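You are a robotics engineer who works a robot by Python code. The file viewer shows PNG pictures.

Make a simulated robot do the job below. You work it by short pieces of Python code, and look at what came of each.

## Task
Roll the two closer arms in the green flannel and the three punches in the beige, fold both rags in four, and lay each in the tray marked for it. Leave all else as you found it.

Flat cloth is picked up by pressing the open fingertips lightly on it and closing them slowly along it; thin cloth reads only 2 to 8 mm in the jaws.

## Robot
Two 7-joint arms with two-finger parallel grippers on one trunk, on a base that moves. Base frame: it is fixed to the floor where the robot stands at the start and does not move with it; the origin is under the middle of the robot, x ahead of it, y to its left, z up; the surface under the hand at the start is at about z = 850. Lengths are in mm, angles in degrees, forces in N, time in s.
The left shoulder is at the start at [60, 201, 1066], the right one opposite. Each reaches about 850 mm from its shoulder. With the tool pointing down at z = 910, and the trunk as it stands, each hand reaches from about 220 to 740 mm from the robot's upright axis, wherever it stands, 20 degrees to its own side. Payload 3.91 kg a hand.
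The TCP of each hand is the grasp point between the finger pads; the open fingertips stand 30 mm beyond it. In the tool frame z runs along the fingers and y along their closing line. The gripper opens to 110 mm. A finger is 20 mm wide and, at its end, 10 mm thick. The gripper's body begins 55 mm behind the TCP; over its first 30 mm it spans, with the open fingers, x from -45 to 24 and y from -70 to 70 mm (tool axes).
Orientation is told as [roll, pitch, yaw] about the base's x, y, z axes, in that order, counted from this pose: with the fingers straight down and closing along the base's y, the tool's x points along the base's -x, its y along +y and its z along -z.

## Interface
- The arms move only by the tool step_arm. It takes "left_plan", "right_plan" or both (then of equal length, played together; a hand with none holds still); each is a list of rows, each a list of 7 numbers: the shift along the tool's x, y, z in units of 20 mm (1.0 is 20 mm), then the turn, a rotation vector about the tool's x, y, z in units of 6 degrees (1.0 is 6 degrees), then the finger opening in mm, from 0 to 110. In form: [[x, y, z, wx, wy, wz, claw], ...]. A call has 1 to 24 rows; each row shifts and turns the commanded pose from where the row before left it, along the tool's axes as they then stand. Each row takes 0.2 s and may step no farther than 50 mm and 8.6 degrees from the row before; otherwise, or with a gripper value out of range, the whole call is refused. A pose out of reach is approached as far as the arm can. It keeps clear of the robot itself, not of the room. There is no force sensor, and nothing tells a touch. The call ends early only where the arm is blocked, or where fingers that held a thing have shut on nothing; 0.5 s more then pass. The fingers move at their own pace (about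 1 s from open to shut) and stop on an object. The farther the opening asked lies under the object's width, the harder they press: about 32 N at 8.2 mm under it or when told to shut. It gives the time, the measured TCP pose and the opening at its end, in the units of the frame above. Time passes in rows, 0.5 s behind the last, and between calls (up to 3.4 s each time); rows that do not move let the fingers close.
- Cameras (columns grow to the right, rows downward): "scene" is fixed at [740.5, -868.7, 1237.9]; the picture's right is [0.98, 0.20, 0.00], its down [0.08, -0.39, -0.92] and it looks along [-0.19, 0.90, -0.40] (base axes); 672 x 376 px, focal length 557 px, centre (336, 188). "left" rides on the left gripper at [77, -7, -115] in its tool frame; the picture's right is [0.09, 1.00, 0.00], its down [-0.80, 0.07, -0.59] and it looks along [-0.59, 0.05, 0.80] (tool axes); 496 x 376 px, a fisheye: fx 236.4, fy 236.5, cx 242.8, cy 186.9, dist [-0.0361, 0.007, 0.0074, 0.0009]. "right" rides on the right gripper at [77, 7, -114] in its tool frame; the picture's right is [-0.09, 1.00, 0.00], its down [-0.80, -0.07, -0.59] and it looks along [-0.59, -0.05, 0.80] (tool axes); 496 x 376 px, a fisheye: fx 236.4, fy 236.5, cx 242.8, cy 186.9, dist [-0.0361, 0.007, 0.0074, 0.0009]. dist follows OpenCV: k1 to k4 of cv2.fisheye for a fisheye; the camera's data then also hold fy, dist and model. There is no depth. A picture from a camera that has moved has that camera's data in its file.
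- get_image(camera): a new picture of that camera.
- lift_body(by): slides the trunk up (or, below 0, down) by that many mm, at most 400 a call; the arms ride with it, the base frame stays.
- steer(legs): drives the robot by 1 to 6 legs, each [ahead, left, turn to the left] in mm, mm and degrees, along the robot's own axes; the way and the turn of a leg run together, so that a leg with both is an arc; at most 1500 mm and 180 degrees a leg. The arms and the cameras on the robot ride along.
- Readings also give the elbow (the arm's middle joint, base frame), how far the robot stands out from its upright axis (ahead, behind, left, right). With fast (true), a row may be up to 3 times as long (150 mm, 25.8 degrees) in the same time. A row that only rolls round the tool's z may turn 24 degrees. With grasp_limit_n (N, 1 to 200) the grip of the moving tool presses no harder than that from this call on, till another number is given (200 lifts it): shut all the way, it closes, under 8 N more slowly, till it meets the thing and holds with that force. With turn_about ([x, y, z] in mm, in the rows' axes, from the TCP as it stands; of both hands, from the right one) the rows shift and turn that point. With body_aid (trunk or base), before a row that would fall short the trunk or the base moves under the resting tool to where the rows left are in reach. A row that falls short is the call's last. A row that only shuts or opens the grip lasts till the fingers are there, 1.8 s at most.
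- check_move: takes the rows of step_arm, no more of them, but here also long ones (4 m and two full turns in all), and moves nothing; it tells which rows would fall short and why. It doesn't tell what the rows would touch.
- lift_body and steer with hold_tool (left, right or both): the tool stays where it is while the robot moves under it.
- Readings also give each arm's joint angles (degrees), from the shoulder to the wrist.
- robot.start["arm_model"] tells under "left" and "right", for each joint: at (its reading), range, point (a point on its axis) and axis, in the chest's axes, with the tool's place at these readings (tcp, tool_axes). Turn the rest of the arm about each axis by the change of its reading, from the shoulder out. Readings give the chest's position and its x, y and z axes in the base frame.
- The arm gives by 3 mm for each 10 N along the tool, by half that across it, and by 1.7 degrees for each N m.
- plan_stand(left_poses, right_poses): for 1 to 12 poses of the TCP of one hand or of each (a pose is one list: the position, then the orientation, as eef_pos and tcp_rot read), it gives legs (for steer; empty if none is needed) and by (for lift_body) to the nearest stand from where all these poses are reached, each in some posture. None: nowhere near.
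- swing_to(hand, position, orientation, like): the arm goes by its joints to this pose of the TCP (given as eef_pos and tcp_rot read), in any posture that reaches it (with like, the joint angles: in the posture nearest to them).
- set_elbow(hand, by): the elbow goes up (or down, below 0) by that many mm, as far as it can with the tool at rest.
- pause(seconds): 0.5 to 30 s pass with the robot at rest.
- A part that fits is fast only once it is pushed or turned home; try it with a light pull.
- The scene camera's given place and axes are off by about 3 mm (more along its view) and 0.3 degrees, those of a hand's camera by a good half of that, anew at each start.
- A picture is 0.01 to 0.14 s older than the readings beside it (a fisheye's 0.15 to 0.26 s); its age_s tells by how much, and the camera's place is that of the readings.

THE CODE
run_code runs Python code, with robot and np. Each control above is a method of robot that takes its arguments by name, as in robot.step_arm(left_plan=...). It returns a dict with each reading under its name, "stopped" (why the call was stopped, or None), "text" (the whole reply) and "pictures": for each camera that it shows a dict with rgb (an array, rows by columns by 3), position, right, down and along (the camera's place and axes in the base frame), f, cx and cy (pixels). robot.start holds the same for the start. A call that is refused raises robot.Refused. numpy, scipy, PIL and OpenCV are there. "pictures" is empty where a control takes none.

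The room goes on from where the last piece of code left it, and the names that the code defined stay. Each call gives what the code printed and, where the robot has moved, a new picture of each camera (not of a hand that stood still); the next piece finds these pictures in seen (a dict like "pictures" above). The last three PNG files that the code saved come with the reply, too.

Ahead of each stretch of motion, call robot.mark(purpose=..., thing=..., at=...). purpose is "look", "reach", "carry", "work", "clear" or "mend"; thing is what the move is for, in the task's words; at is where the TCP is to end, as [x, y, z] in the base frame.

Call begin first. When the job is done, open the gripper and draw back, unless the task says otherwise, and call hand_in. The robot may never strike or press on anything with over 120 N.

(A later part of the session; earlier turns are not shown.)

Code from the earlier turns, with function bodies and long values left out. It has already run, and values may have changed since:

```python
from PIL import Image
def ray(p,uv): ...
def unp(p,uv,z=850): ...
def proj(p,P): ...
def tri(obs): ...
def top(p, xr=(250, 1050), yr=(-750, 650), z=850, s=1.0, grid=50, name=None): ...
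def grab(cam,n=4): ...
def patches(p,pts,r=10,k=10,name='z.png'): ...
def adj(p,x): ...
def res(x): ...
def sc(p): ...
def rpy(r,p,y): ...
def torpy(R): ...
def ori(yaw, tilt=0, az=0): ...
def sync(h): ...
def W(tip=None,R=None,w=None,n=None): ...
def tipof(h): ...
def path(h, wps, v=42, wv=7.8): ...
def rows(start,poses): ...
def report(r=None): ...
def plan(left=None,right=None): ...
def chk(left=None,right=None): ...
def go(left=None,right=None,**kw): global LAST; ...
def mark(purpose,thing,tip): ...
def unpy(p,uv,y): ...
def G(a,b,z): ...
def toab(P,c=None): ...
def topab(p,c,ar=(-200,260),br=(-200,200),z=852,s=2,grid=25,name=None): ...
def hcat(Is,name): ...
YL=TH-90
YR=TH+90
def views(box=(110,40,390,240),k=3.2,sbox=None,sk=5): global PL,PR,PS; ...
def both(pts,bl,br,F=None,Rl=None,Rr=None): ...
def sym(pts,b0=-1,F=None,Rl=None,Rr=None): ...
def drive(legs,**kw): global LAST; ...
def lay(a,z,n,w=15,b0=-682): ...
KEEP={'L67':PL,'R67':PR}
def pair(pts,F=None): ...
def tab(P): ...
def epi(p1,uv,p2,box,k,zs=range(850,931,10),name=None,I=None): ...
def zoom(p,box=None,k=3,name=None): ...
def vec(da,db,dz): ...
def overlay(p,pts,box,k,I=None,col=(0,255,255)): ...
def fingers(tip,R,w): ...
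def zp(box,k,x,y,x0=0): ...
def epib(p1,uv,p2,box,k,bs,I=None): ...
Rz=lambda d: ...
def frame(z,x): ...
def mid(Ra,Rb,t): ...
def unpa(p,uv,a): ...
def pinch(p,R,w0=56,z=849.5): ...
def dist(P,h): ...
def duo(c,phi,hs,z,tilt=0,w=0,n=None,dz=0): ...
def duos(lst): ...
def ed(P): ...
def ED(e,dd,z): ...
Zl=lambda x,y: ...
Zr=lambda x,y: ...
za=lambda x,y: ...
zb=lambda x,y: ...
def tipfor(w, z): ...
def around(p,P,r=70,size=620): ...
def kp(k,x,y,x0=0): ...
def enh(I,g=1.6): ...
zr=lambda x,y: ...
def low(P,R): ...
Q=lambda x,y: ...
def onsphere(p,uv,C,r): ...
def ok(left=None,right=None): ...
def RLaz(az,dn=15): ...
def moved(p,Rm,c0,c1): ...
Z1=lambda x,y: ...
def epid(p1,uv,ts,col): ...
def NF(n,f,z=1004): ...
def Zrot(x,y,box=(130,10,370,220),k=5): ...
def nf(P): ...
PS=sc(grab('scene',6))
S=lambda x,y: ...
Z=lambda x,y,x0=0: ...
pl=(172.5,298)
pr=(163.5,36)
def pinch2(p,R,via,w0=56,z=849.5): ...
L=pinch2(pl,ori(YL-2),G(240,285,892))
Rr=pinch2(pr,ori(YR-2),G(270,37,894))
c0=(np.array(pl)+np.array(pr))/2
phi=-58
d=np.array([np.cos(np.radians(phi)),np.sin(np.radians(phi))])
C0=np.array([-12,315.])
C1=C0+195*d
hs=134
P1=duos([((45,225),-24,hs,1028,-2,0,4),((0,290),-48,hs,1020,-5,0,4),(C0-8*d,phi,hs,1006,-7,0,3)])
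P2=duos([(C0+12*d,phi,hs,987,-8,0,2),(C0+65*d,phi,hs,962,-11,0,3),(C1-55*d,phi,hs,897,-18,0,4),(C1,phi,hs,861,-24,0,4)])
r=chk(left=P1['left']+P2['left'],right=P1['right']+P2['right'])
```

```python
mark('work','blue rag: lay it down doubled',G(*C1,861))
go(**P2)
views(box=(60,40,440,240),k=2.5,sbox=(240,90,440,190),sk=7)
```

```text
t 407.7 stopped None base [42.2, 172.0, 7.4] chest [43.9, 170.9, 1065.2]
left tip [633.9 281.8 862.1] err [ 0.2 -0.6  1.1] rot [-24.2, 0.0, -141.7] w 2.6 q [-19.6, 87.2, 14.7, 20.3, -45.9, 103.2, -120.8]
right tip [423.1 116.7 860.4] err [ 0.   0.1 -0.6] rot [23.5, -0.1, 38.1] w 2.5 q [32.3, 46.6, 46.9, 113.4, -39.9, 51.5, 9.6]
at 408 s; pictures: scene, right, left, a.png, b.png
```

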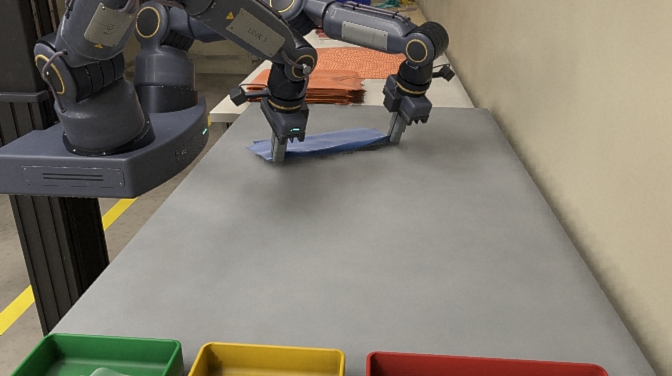

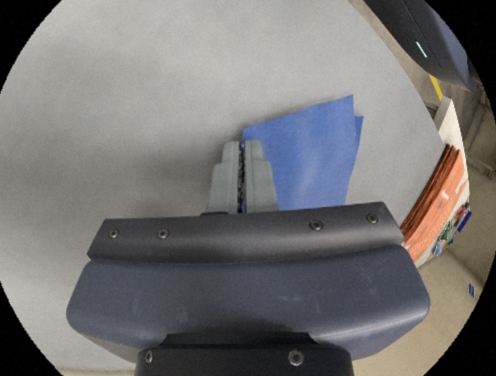

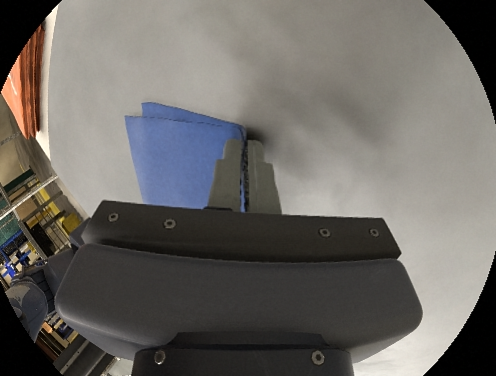

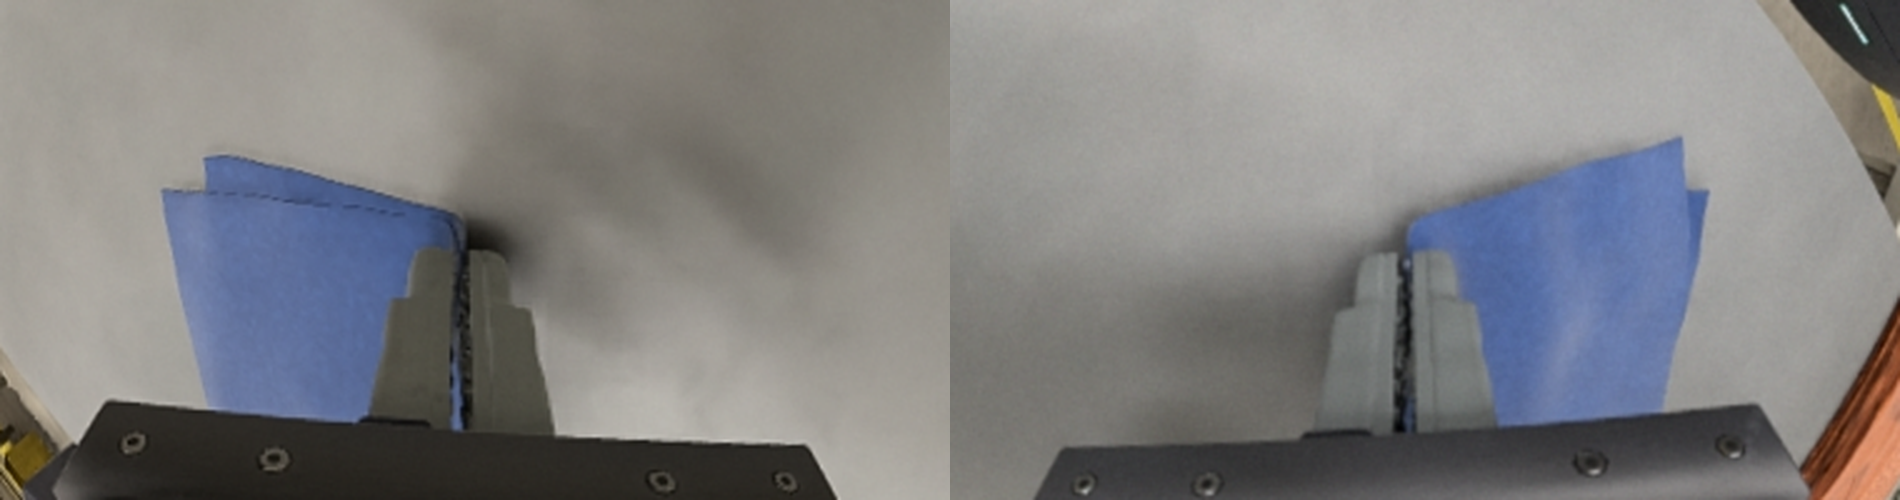

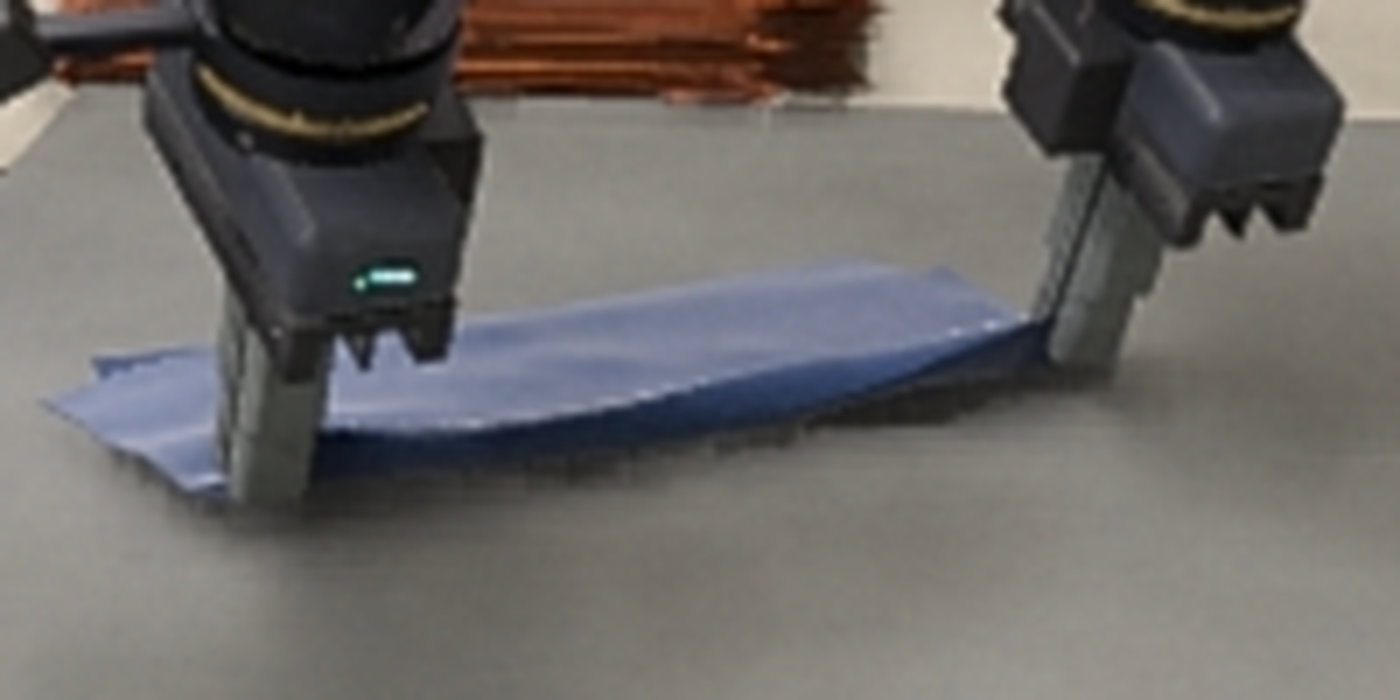

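```python
cc=C1-55*d
P3=duos([(C1+8*d,phi,hs,863,-21,14,2),(C1+30*d,phi,hs,868,-14,24,3),(C1+34*d,phi+4,hs,900,-8,30,2),(C1,phi+35,112,940,-2,46,4),(cc,phi+68,84,945,0,56,5),(cc,phi+90,66,935,0,64,3)])
r=chk(**P3)
if 'every row' in r['text']:
    mark('clear','blue rag',G(*(C1+34*d),900))
    go(left=P3['left'][:3],right=P3['right'][:3])
    mark('reach','blue rag: middle line for the second fold',G(*cc,935))
    go(left=P3['left'][3:],right=P3['right'][3:])
    views(box=(60,40,440,240),k=2.5,sbox=(240,90,440,190),sk=7)
```

```text
19 rows: every row is in reach
t 409.9 stopped None base [42.2, 172.0, 7.4] chest [44.0, 171.1, 1065.1]
left tip [648.4 262.8 900.3] err [-0.3 -0.   0.3] rot [-7.9, 0.1, -137.7] w 30.4 q [-15.4, 73.0, 19.6, 39.2, -40.9, 87.5, -111.6]
right tip [449.9  83.  899.2] err [-0.2  0.2 -0.8] rot [7.7, -0.1, 42.2] w 30.2 q [25.5, 36.4, 44.8, 113.5, -45.3, 57.5, 12.1]
t 413.5 stopped None base [42.2, 172.0, 7.4] chest [43.7, 171.6, 1065.1]
left tip [453.5 295.1 935.1] err [0.  0.5 0.1] rot [0.0, -0.1, -51.8] w 64.3 q [-17.0, 33.2, 8.9, 104.4, -28.4, 54.9, -15.3]
right tip [535.8 190.3 934.2] err [ 0.6 -0.6 -0.8] rot [0.0, 0.2, 128.3] w 63.9 q [9.5, 55.9, 54.0, 87.6, -60.5, 79.5, -60.9]
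at 413 s; pictures: scene, right, left, a.png, b.png
```

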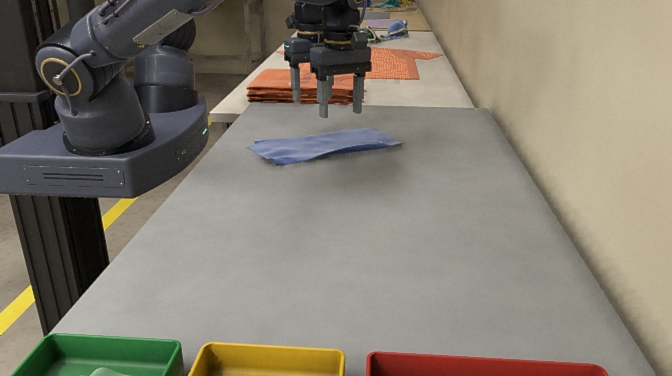

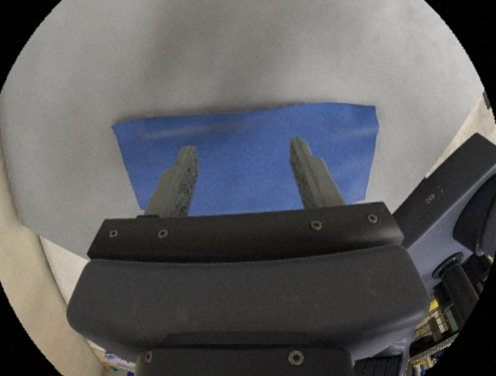

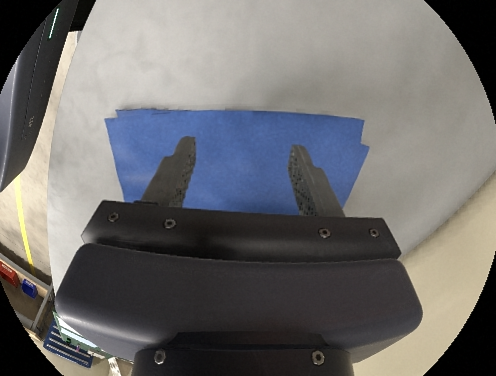

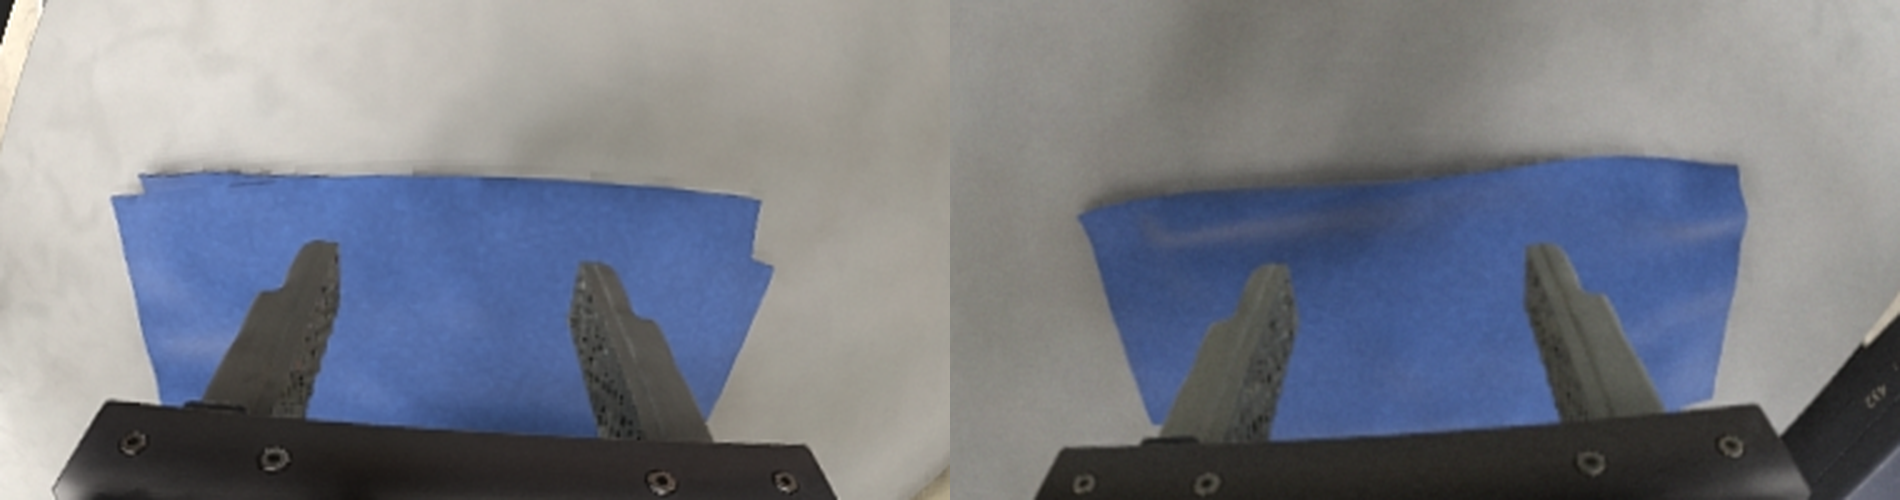

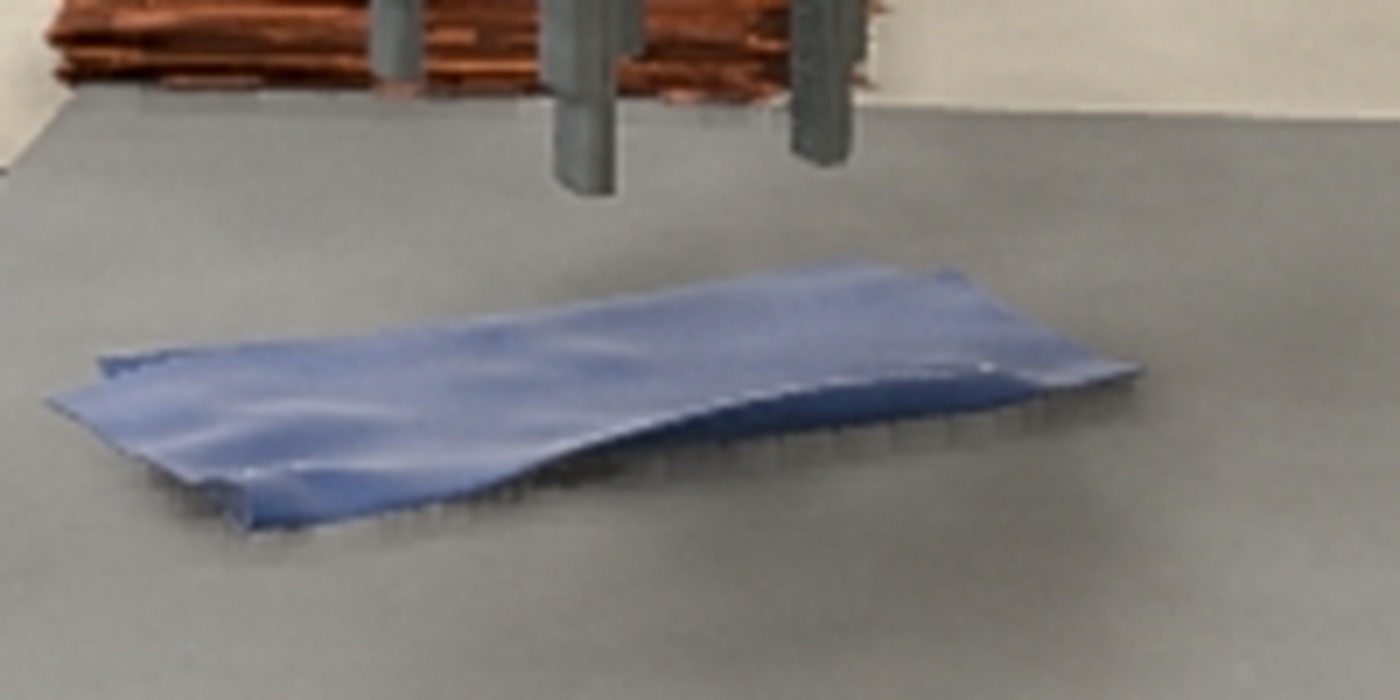

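```python
PL=grab('left',6);PR=grab('right',6)
Z=lambda x,y,x0=0:zp((60,40),2.5,x,y,x0); S=lambda x,y:zp((240,90),7,x,y)
for nm,q in[('near bot',(140,175)),('near top',(111,197)),('far top',(761,201)),('far bot',(774,267)),('mid',(460,177))]: print(nm,ed(unp(PL,Z(*q),853)))
for nm,q,s in[('fold near low',(1737,166),(250,530)),('fold far',(1078,215),(1143,370))]:
    X,er=tri([(PR,Z(*q,950)),(PS,S(*s))]); print(nm,ed(X),er)
print('fold mid',ed(unp(PR,Z(1415,180,950),856)),ed(unp(PR,Z(1415,180,950),864)))
zoom(PL,(95,95,385,165),6.5,'a.png')
```

```text
near bot [139.8 -68.2 853. ]
near top [157.5 -58.2 853. ]
far top [-133.   -79.9  853. ]
far bot [-151.5  -49.2  853. ]
mid [-3.00e-01 -7.04e+01  8.53e+02]
fold near low [144.7  74.7 852.5] [array([-0.2, -0.2]), array([-0.1, -0.1])]
fold far [-146.3   77.5  857.2] [array([ 0.8, -0. ]), array([ 0.4, -0.2])]
fold mid [  2.7  70.9 856. ] [  2.8  73.5 864. ]
at 413 s; pictures: a.png
```

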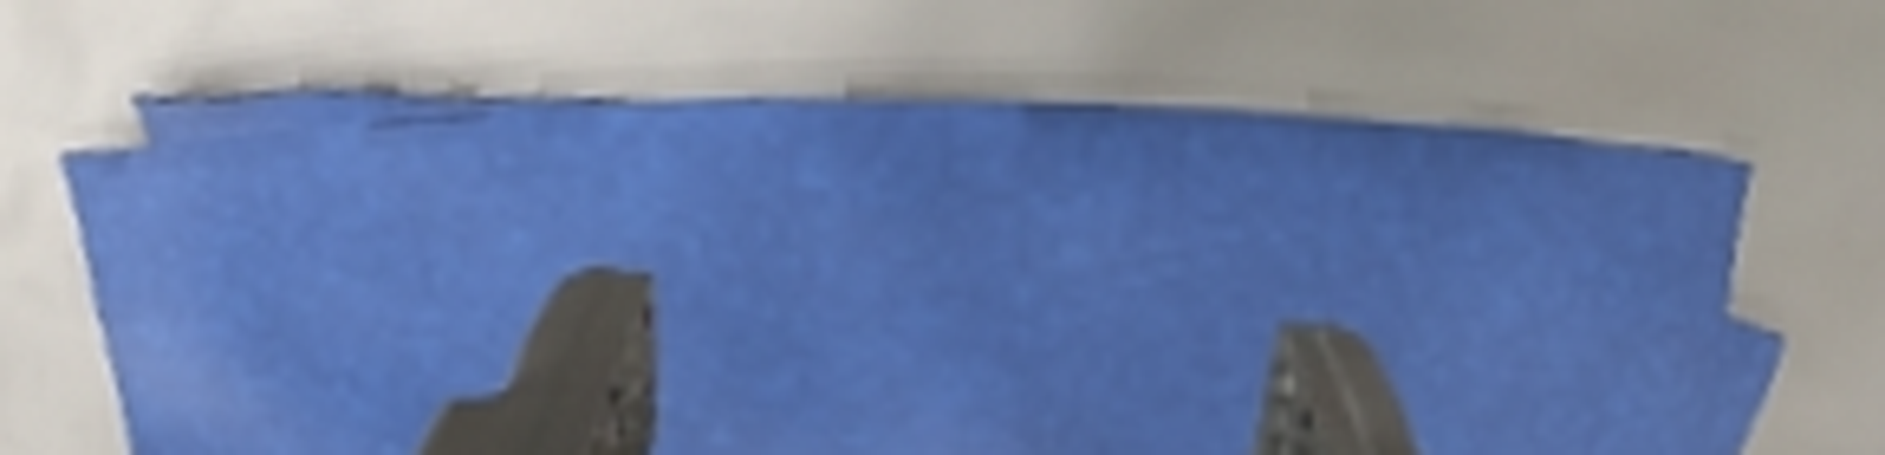

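```python
RL=ori(YL+32+2); RR=ori(YR+32+2)
L=[W(ED(8,-60,878),RL,66,4),W(ED(8,-57,864),RL,66,2),W(ED(8,-46.5,857),RL,66,2),W(ED(8,-46,850.5),RL,66,2),W(None,None,66,1),W(None,None,0,12),W(None,None,0,2)]
Rr=[W(ED(2,52,878),RR,66,4),W(ED(2,52,863),RR,66,2),W(ED(2,61,857),RR,66,2),W(ED(2,61.5,850.5),RR,66,2),W(None,None,66,1),W(None,None,0,12),W(None,None,0,2)]
r=chk(left=L,right=Rr)
if 'every row' in r['text']:
    mark('reach','blue rag: middle line for the second fold',ED(2,61,850))
    go(left=L,right=Rr)
    views(box=(60,80,440,230),k=2.5,sbox=(240,90,440,190),sk=7)
    hcat([zoom(PL,(205,110,285,200),9),zoom(PR,(205,110,285,200),9)],'c.png')
```

```text
25 rows: every row is in reach
t 426.8 stopped None base [42.2, 172.0, 7.4] chest [43.2, 171.6, 1065.1]
left tip [460.3 274.3 853. ] err [0.7 0.4 2.5] rot [0.2, -0.3, -49.7] w 3.6 q [-19.0, 45.0, 4.5, 104.9, -33.0, 42.7, -7.8]
right tip [531.7 192.3 852.1] err [ 0.9 -0.9  1.6] rot [-0.3, 0.2, 130.1] w 7.3 q [11.1, 63.4, 49.3, 91.2, -68.4, 71.2, -58.5]
at 427 s; pictures: scene, right, left, a.png, b.png, c.png
```

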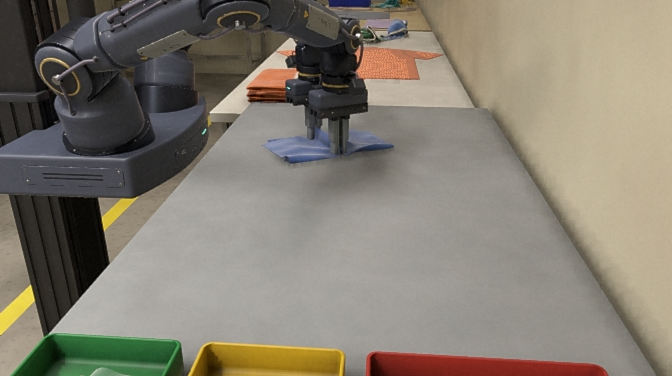

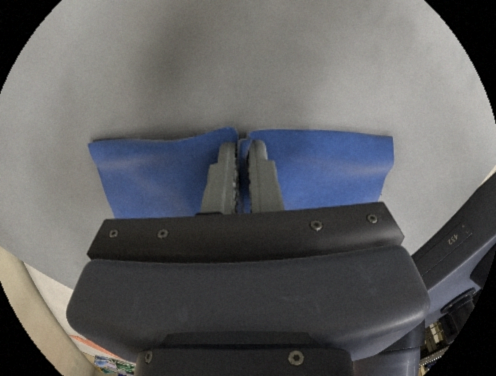

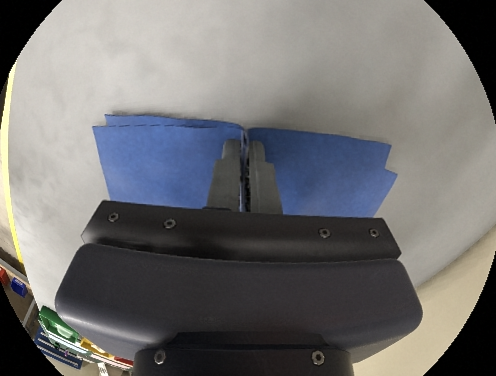

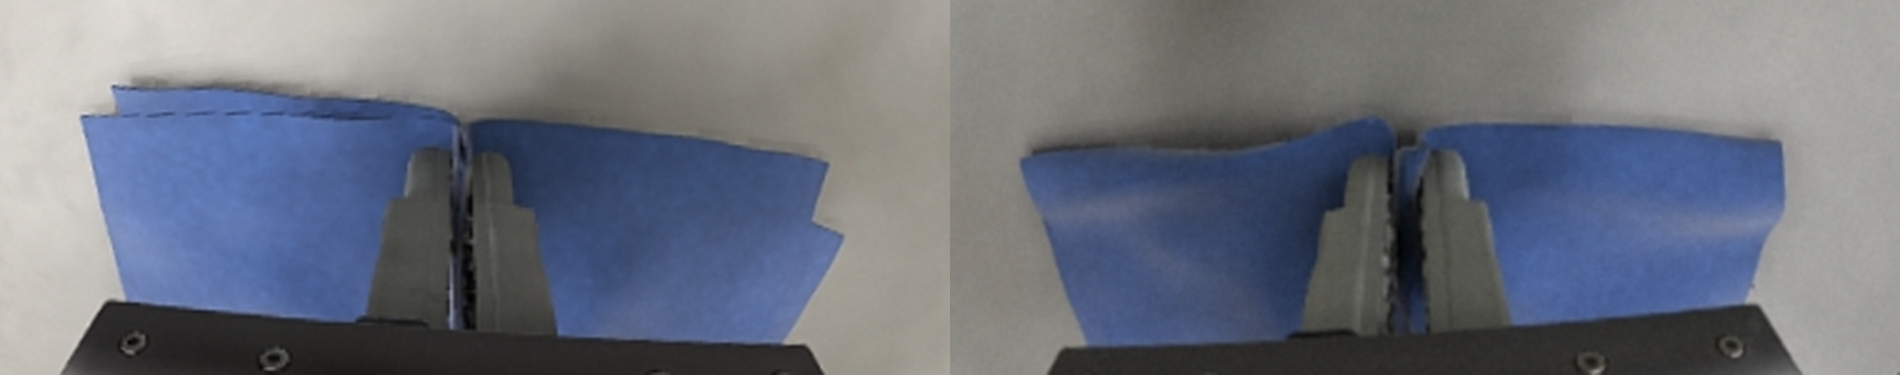

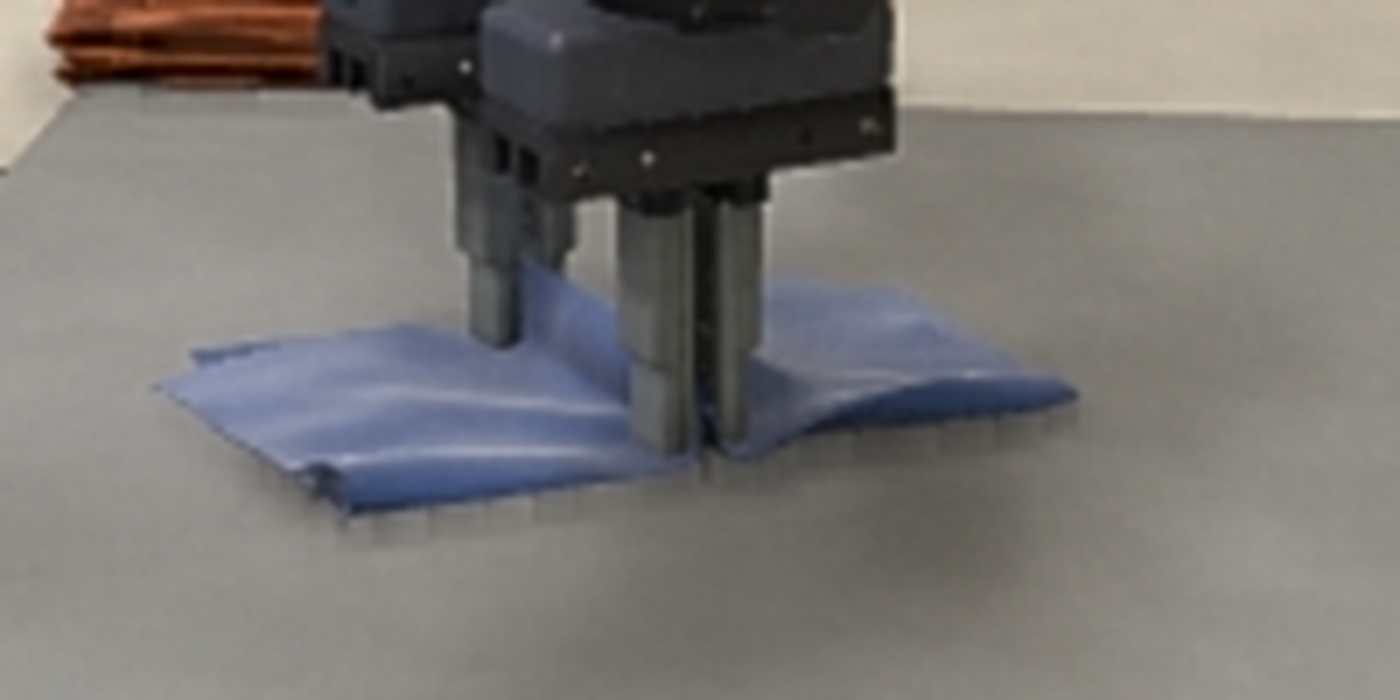

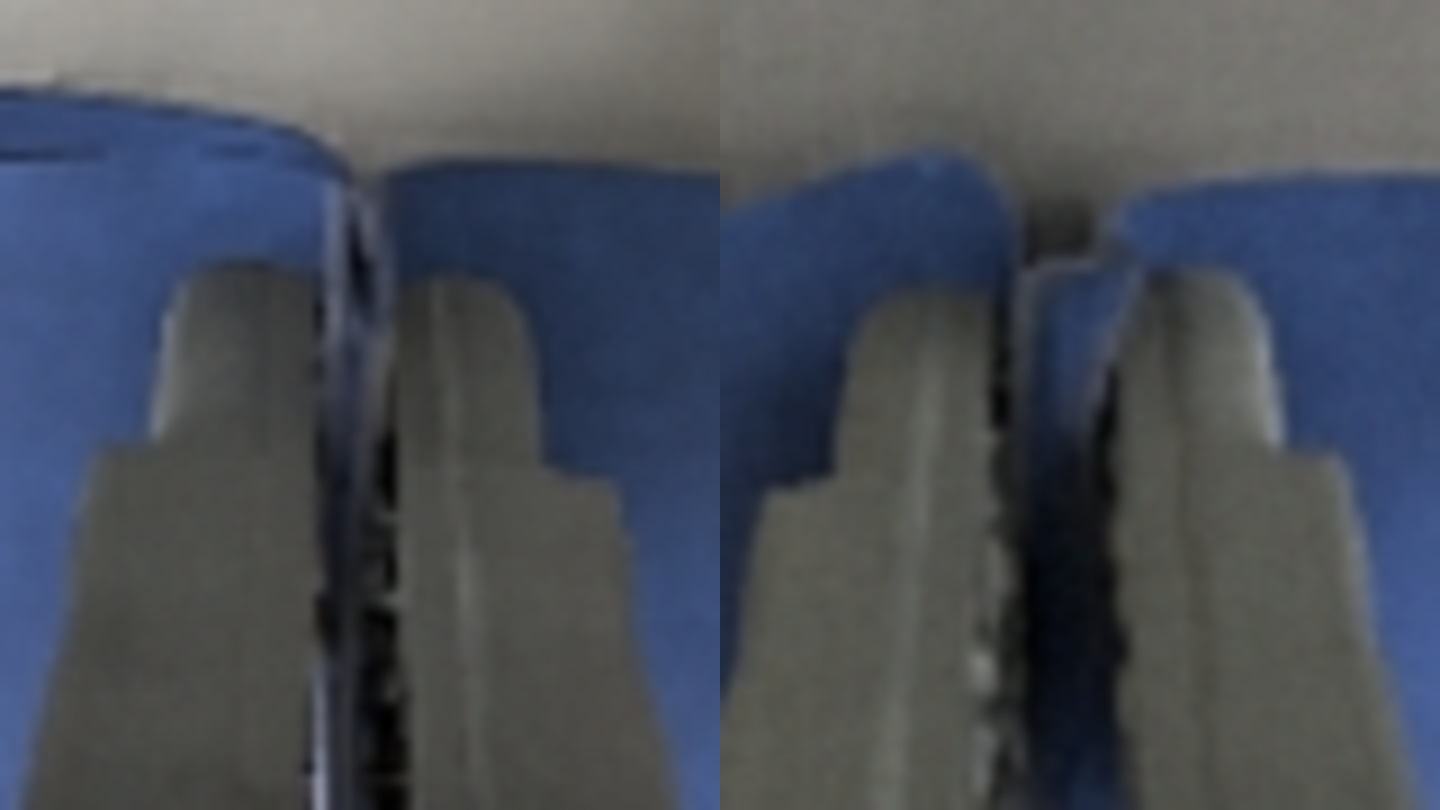

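```python
mL=toab(tipof('left')); mR=toab(tipof('right')); c_now=(mL+mR)/2; dv=mR-mL; hs2=np.linalg.norm(dv)/2; ph=np.degrees(np.arctan2(dv[0],-dv[1])); print(c_now,hs2,ph)
P4=duos([(c_now,ph,hs2,861,0,0,4),(c_now,ph,hs2+.5,905,0,0,3)])
mark('work','blue rag: second fold, lift by the middle line',G(*c_now,905))
go(**P4)
views(box=(110,60,390,220),k=3.2,sbox=(240,90,440,190),sk=7)
```

```text
[ 62.05533081 187.05129747] 53.8336558297874 35.19458946511042
t 428.7 stopped None base [42.2, 172.0, 7.4] chest [43.8, 171.7, 1064.9]
left tip [459.1 275.1 906. ] err [-0.2  0.8  1. ] rot [-0.2, 0.1, -48.9] w 3.6 q [-19.5, 38.5, 7.1, 103.4, -29.3, 51.2, -9.8]
right tip [531.  192.4 904.2] err [-0.1 -0.4 -0.8] rot [-0.1, 0.0, 131.4] w 3.4 q [10.6, 58.9, 53.5, 89.9, -63.9, 76.8, -61.6]
at 429 s; pictures: scene, right, left, a.png, b.png
```

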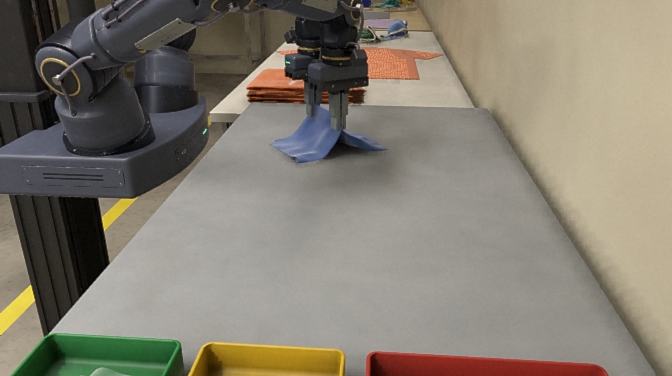

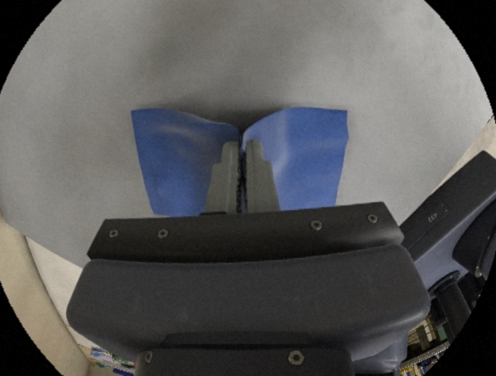

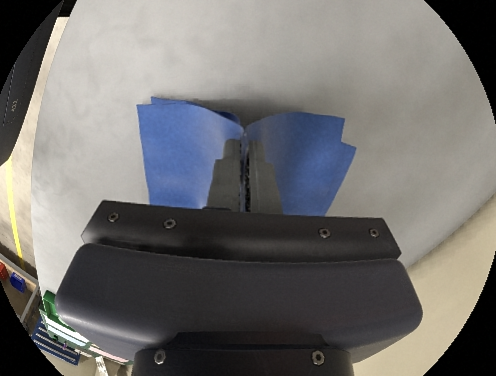

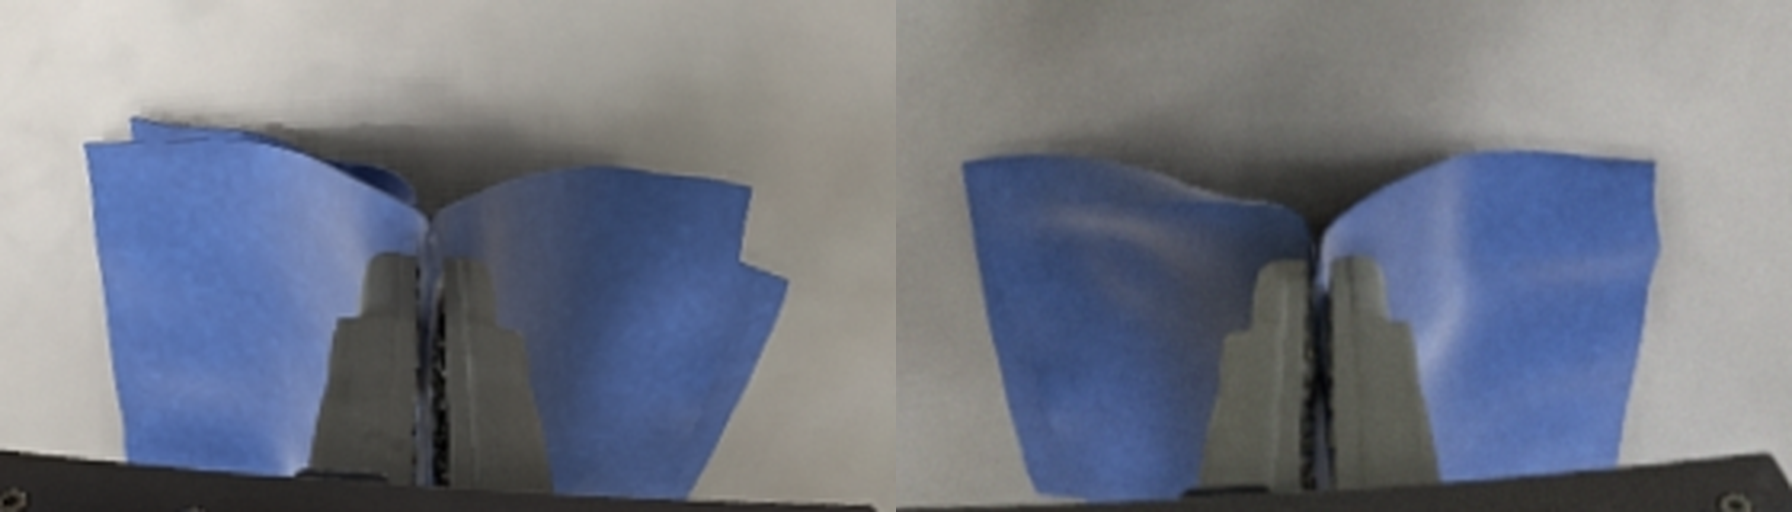

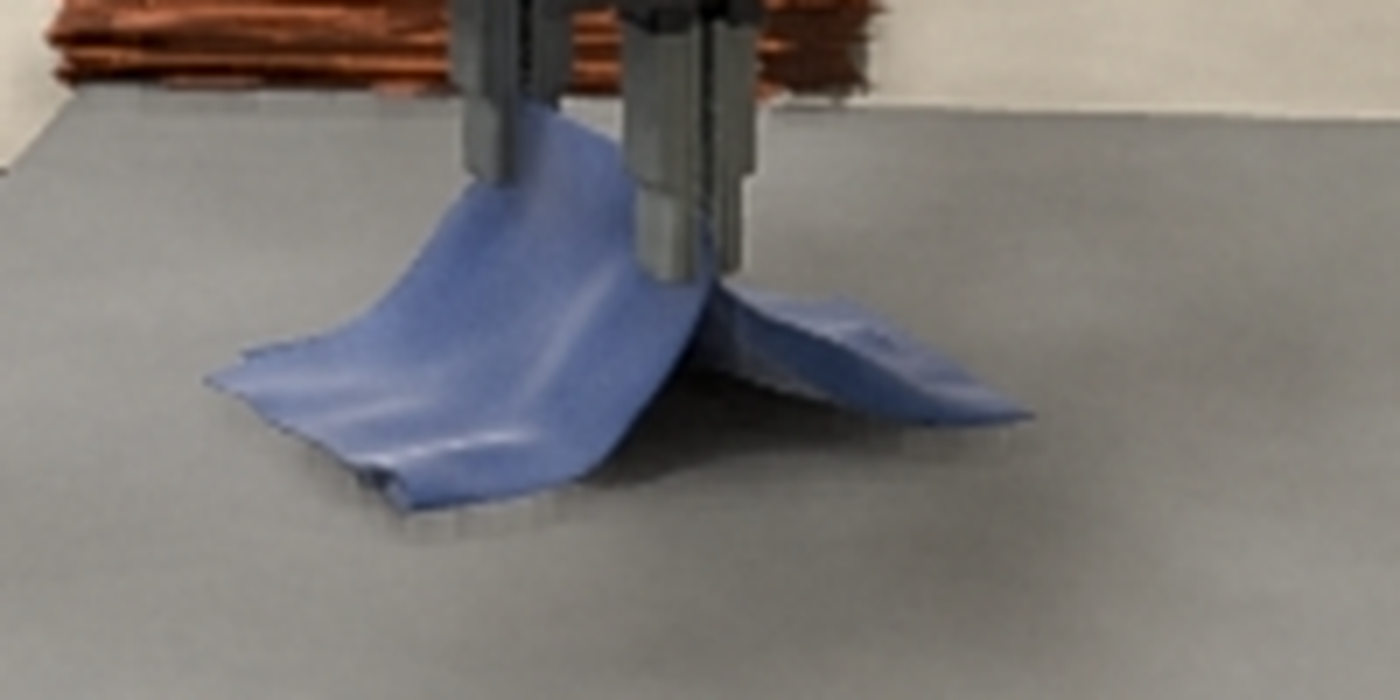

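```python
PL=grab('left',10)
a=np.asarray(zoom(PL,(195,95,295,185),12)).astype(float); a=((a/255)**0.7*255).astype(np.uint8); Image.fromarray(a).save('a.png')
PS=sc(grab('scene',8)); a=np.asarray(zoom(PS,(290,95,390,170),12)).astype(float); a=((a/255)**0.6*255).astype(np.uint8); Image.fromarray(a).save('b.png')
```

```text
at 429 s; pictures: a.png, b.png
```

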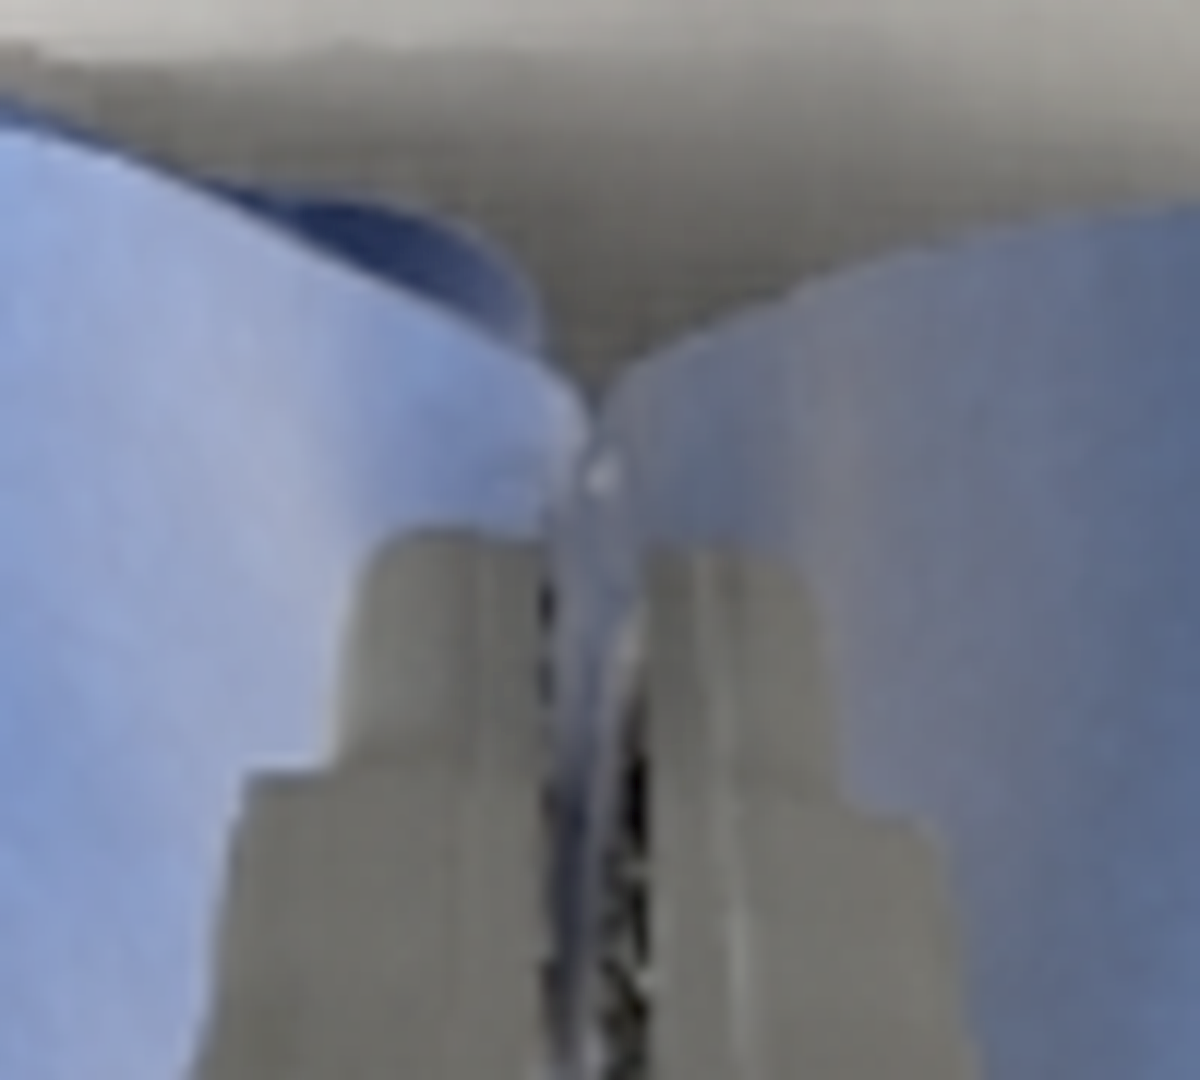

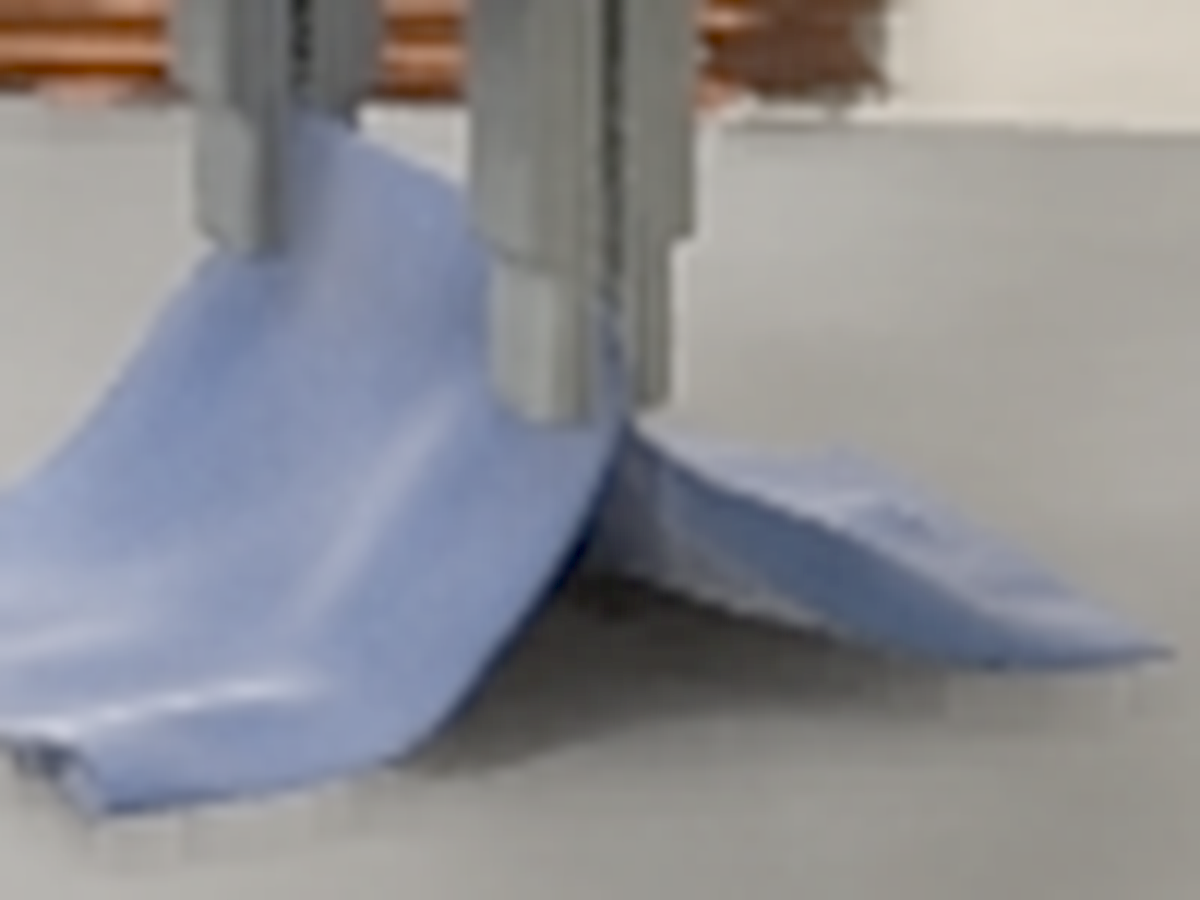

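```python
Z=lambda x,y,x0=0:zp((110,60),3.2,x,y,x0)
print('now')
for nm,q in[('near bot',(131,118)),('near top',(85,143)),('far top',(752,186)),('far bot',(789,281))]: print(nm,ed(unp(PL,Z(*q),853)))
# the view before the lift: same camera, 53 mm lower
Pb_=dict(PL); Pb_['position']=PL['position']+np.array([0.8,-0.8,-53.]); Rq=Rz(-0.8)
for k in('right','down','along'): Pb_[k]=Rq@PL[k]
print('before')
for nm,q in[('near bot',(111,86)),('near top',(80,116)),('far top',(829,163)),('far bot',(844,236))]: print(nm,ed(unp(Pb_,zp((60,80),2.5,*q),853)))
zq=lambda x,y:zp((195,95),12,x,y)
for q in[(350,200),(470,240),(535,310)]: print([tuple(ed(unp(PL,zq(*q),z))) for z in(853,870,885)])
```

```text
now
near bot [ 93.5 -66.6 853. ]
near top [108.3 -58.7 853. ]
far top [-84.1 -72.  853. ]
far bot [-107.8  -44.7  853. ]
before
near bot [112.  -68.6 853. ]
near top [125.3 -58.9 853. ]
far top [-104.7  -72.2  853. ]
far bot [-125.3  -47.6  853. ]
[(np.float64(26.4), np.float64(-58.0), np.float64(853.0)), (np.float64(25.7), np.float64(-63.6), np.float64(870.0)), (np.float64(25.0), np.float64(-68.6), np.float64(885.0))]
[(np.float64(17.3), np.float64(-56.0), np.float64(853.0)), (np.float64(17.4), np.float64(-61.8), np.float64(870.0)), (np.float64(17.5), np.float64(-66.9), np.float64(885.0))]
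[(np.float64(11.9), np.float64(-51.1), np.float64(853.0)), (np.float64(12.5), np.float64(-57.4), np.float64(870.0)), (np.float64(13.0), np.float64(-62.9), np.float64(885.0))]
at 429 s; pictures: none, as the robot has not moved
```

```python
KEEP['s905']=PL
go(**duos([(c_now,ph,hs2+1,935,0,0,4)]))
PL=grab('left',6); PS=sc(grab('scene',4))
a=np.asarray(zoom(PL,(140,70,350,190),7)).astype(float); a=((a/255)**0.7*255).astype(np.uint8); Image.fromarray(a).save('a.png')
a=np.asarray(zoom(PS,(270,85,390,175),10)).astype(float); a=((a/255)**0.6*255).astype(np.uint8); Image.fromarray(a).save('b.png')
```

```text
t 430.0 stopped None base [42.2, 172.0, 7.4] chest [43.7, 171.7, 1064.9]
left tip [458.9 274.9 935.4] err [-0.1  0.2  0.4] rot [-0.1, 0.0, -49.0] w 3.6 q [-20.0, 35.4, 8.2, 102.0, -27.5, 55.7, -11.0]
right tip [531.7 191.8 934.4] err [ 0.3 -0.6 -0.6] rot [-0.1, 0.0, 131.4] w 3.4 q [9.8, 56.1, 55.0, 88.3, -61.0, 79.7, -63.1]
at 430 s; pictures: scene, right, left, a.png, b.png
```

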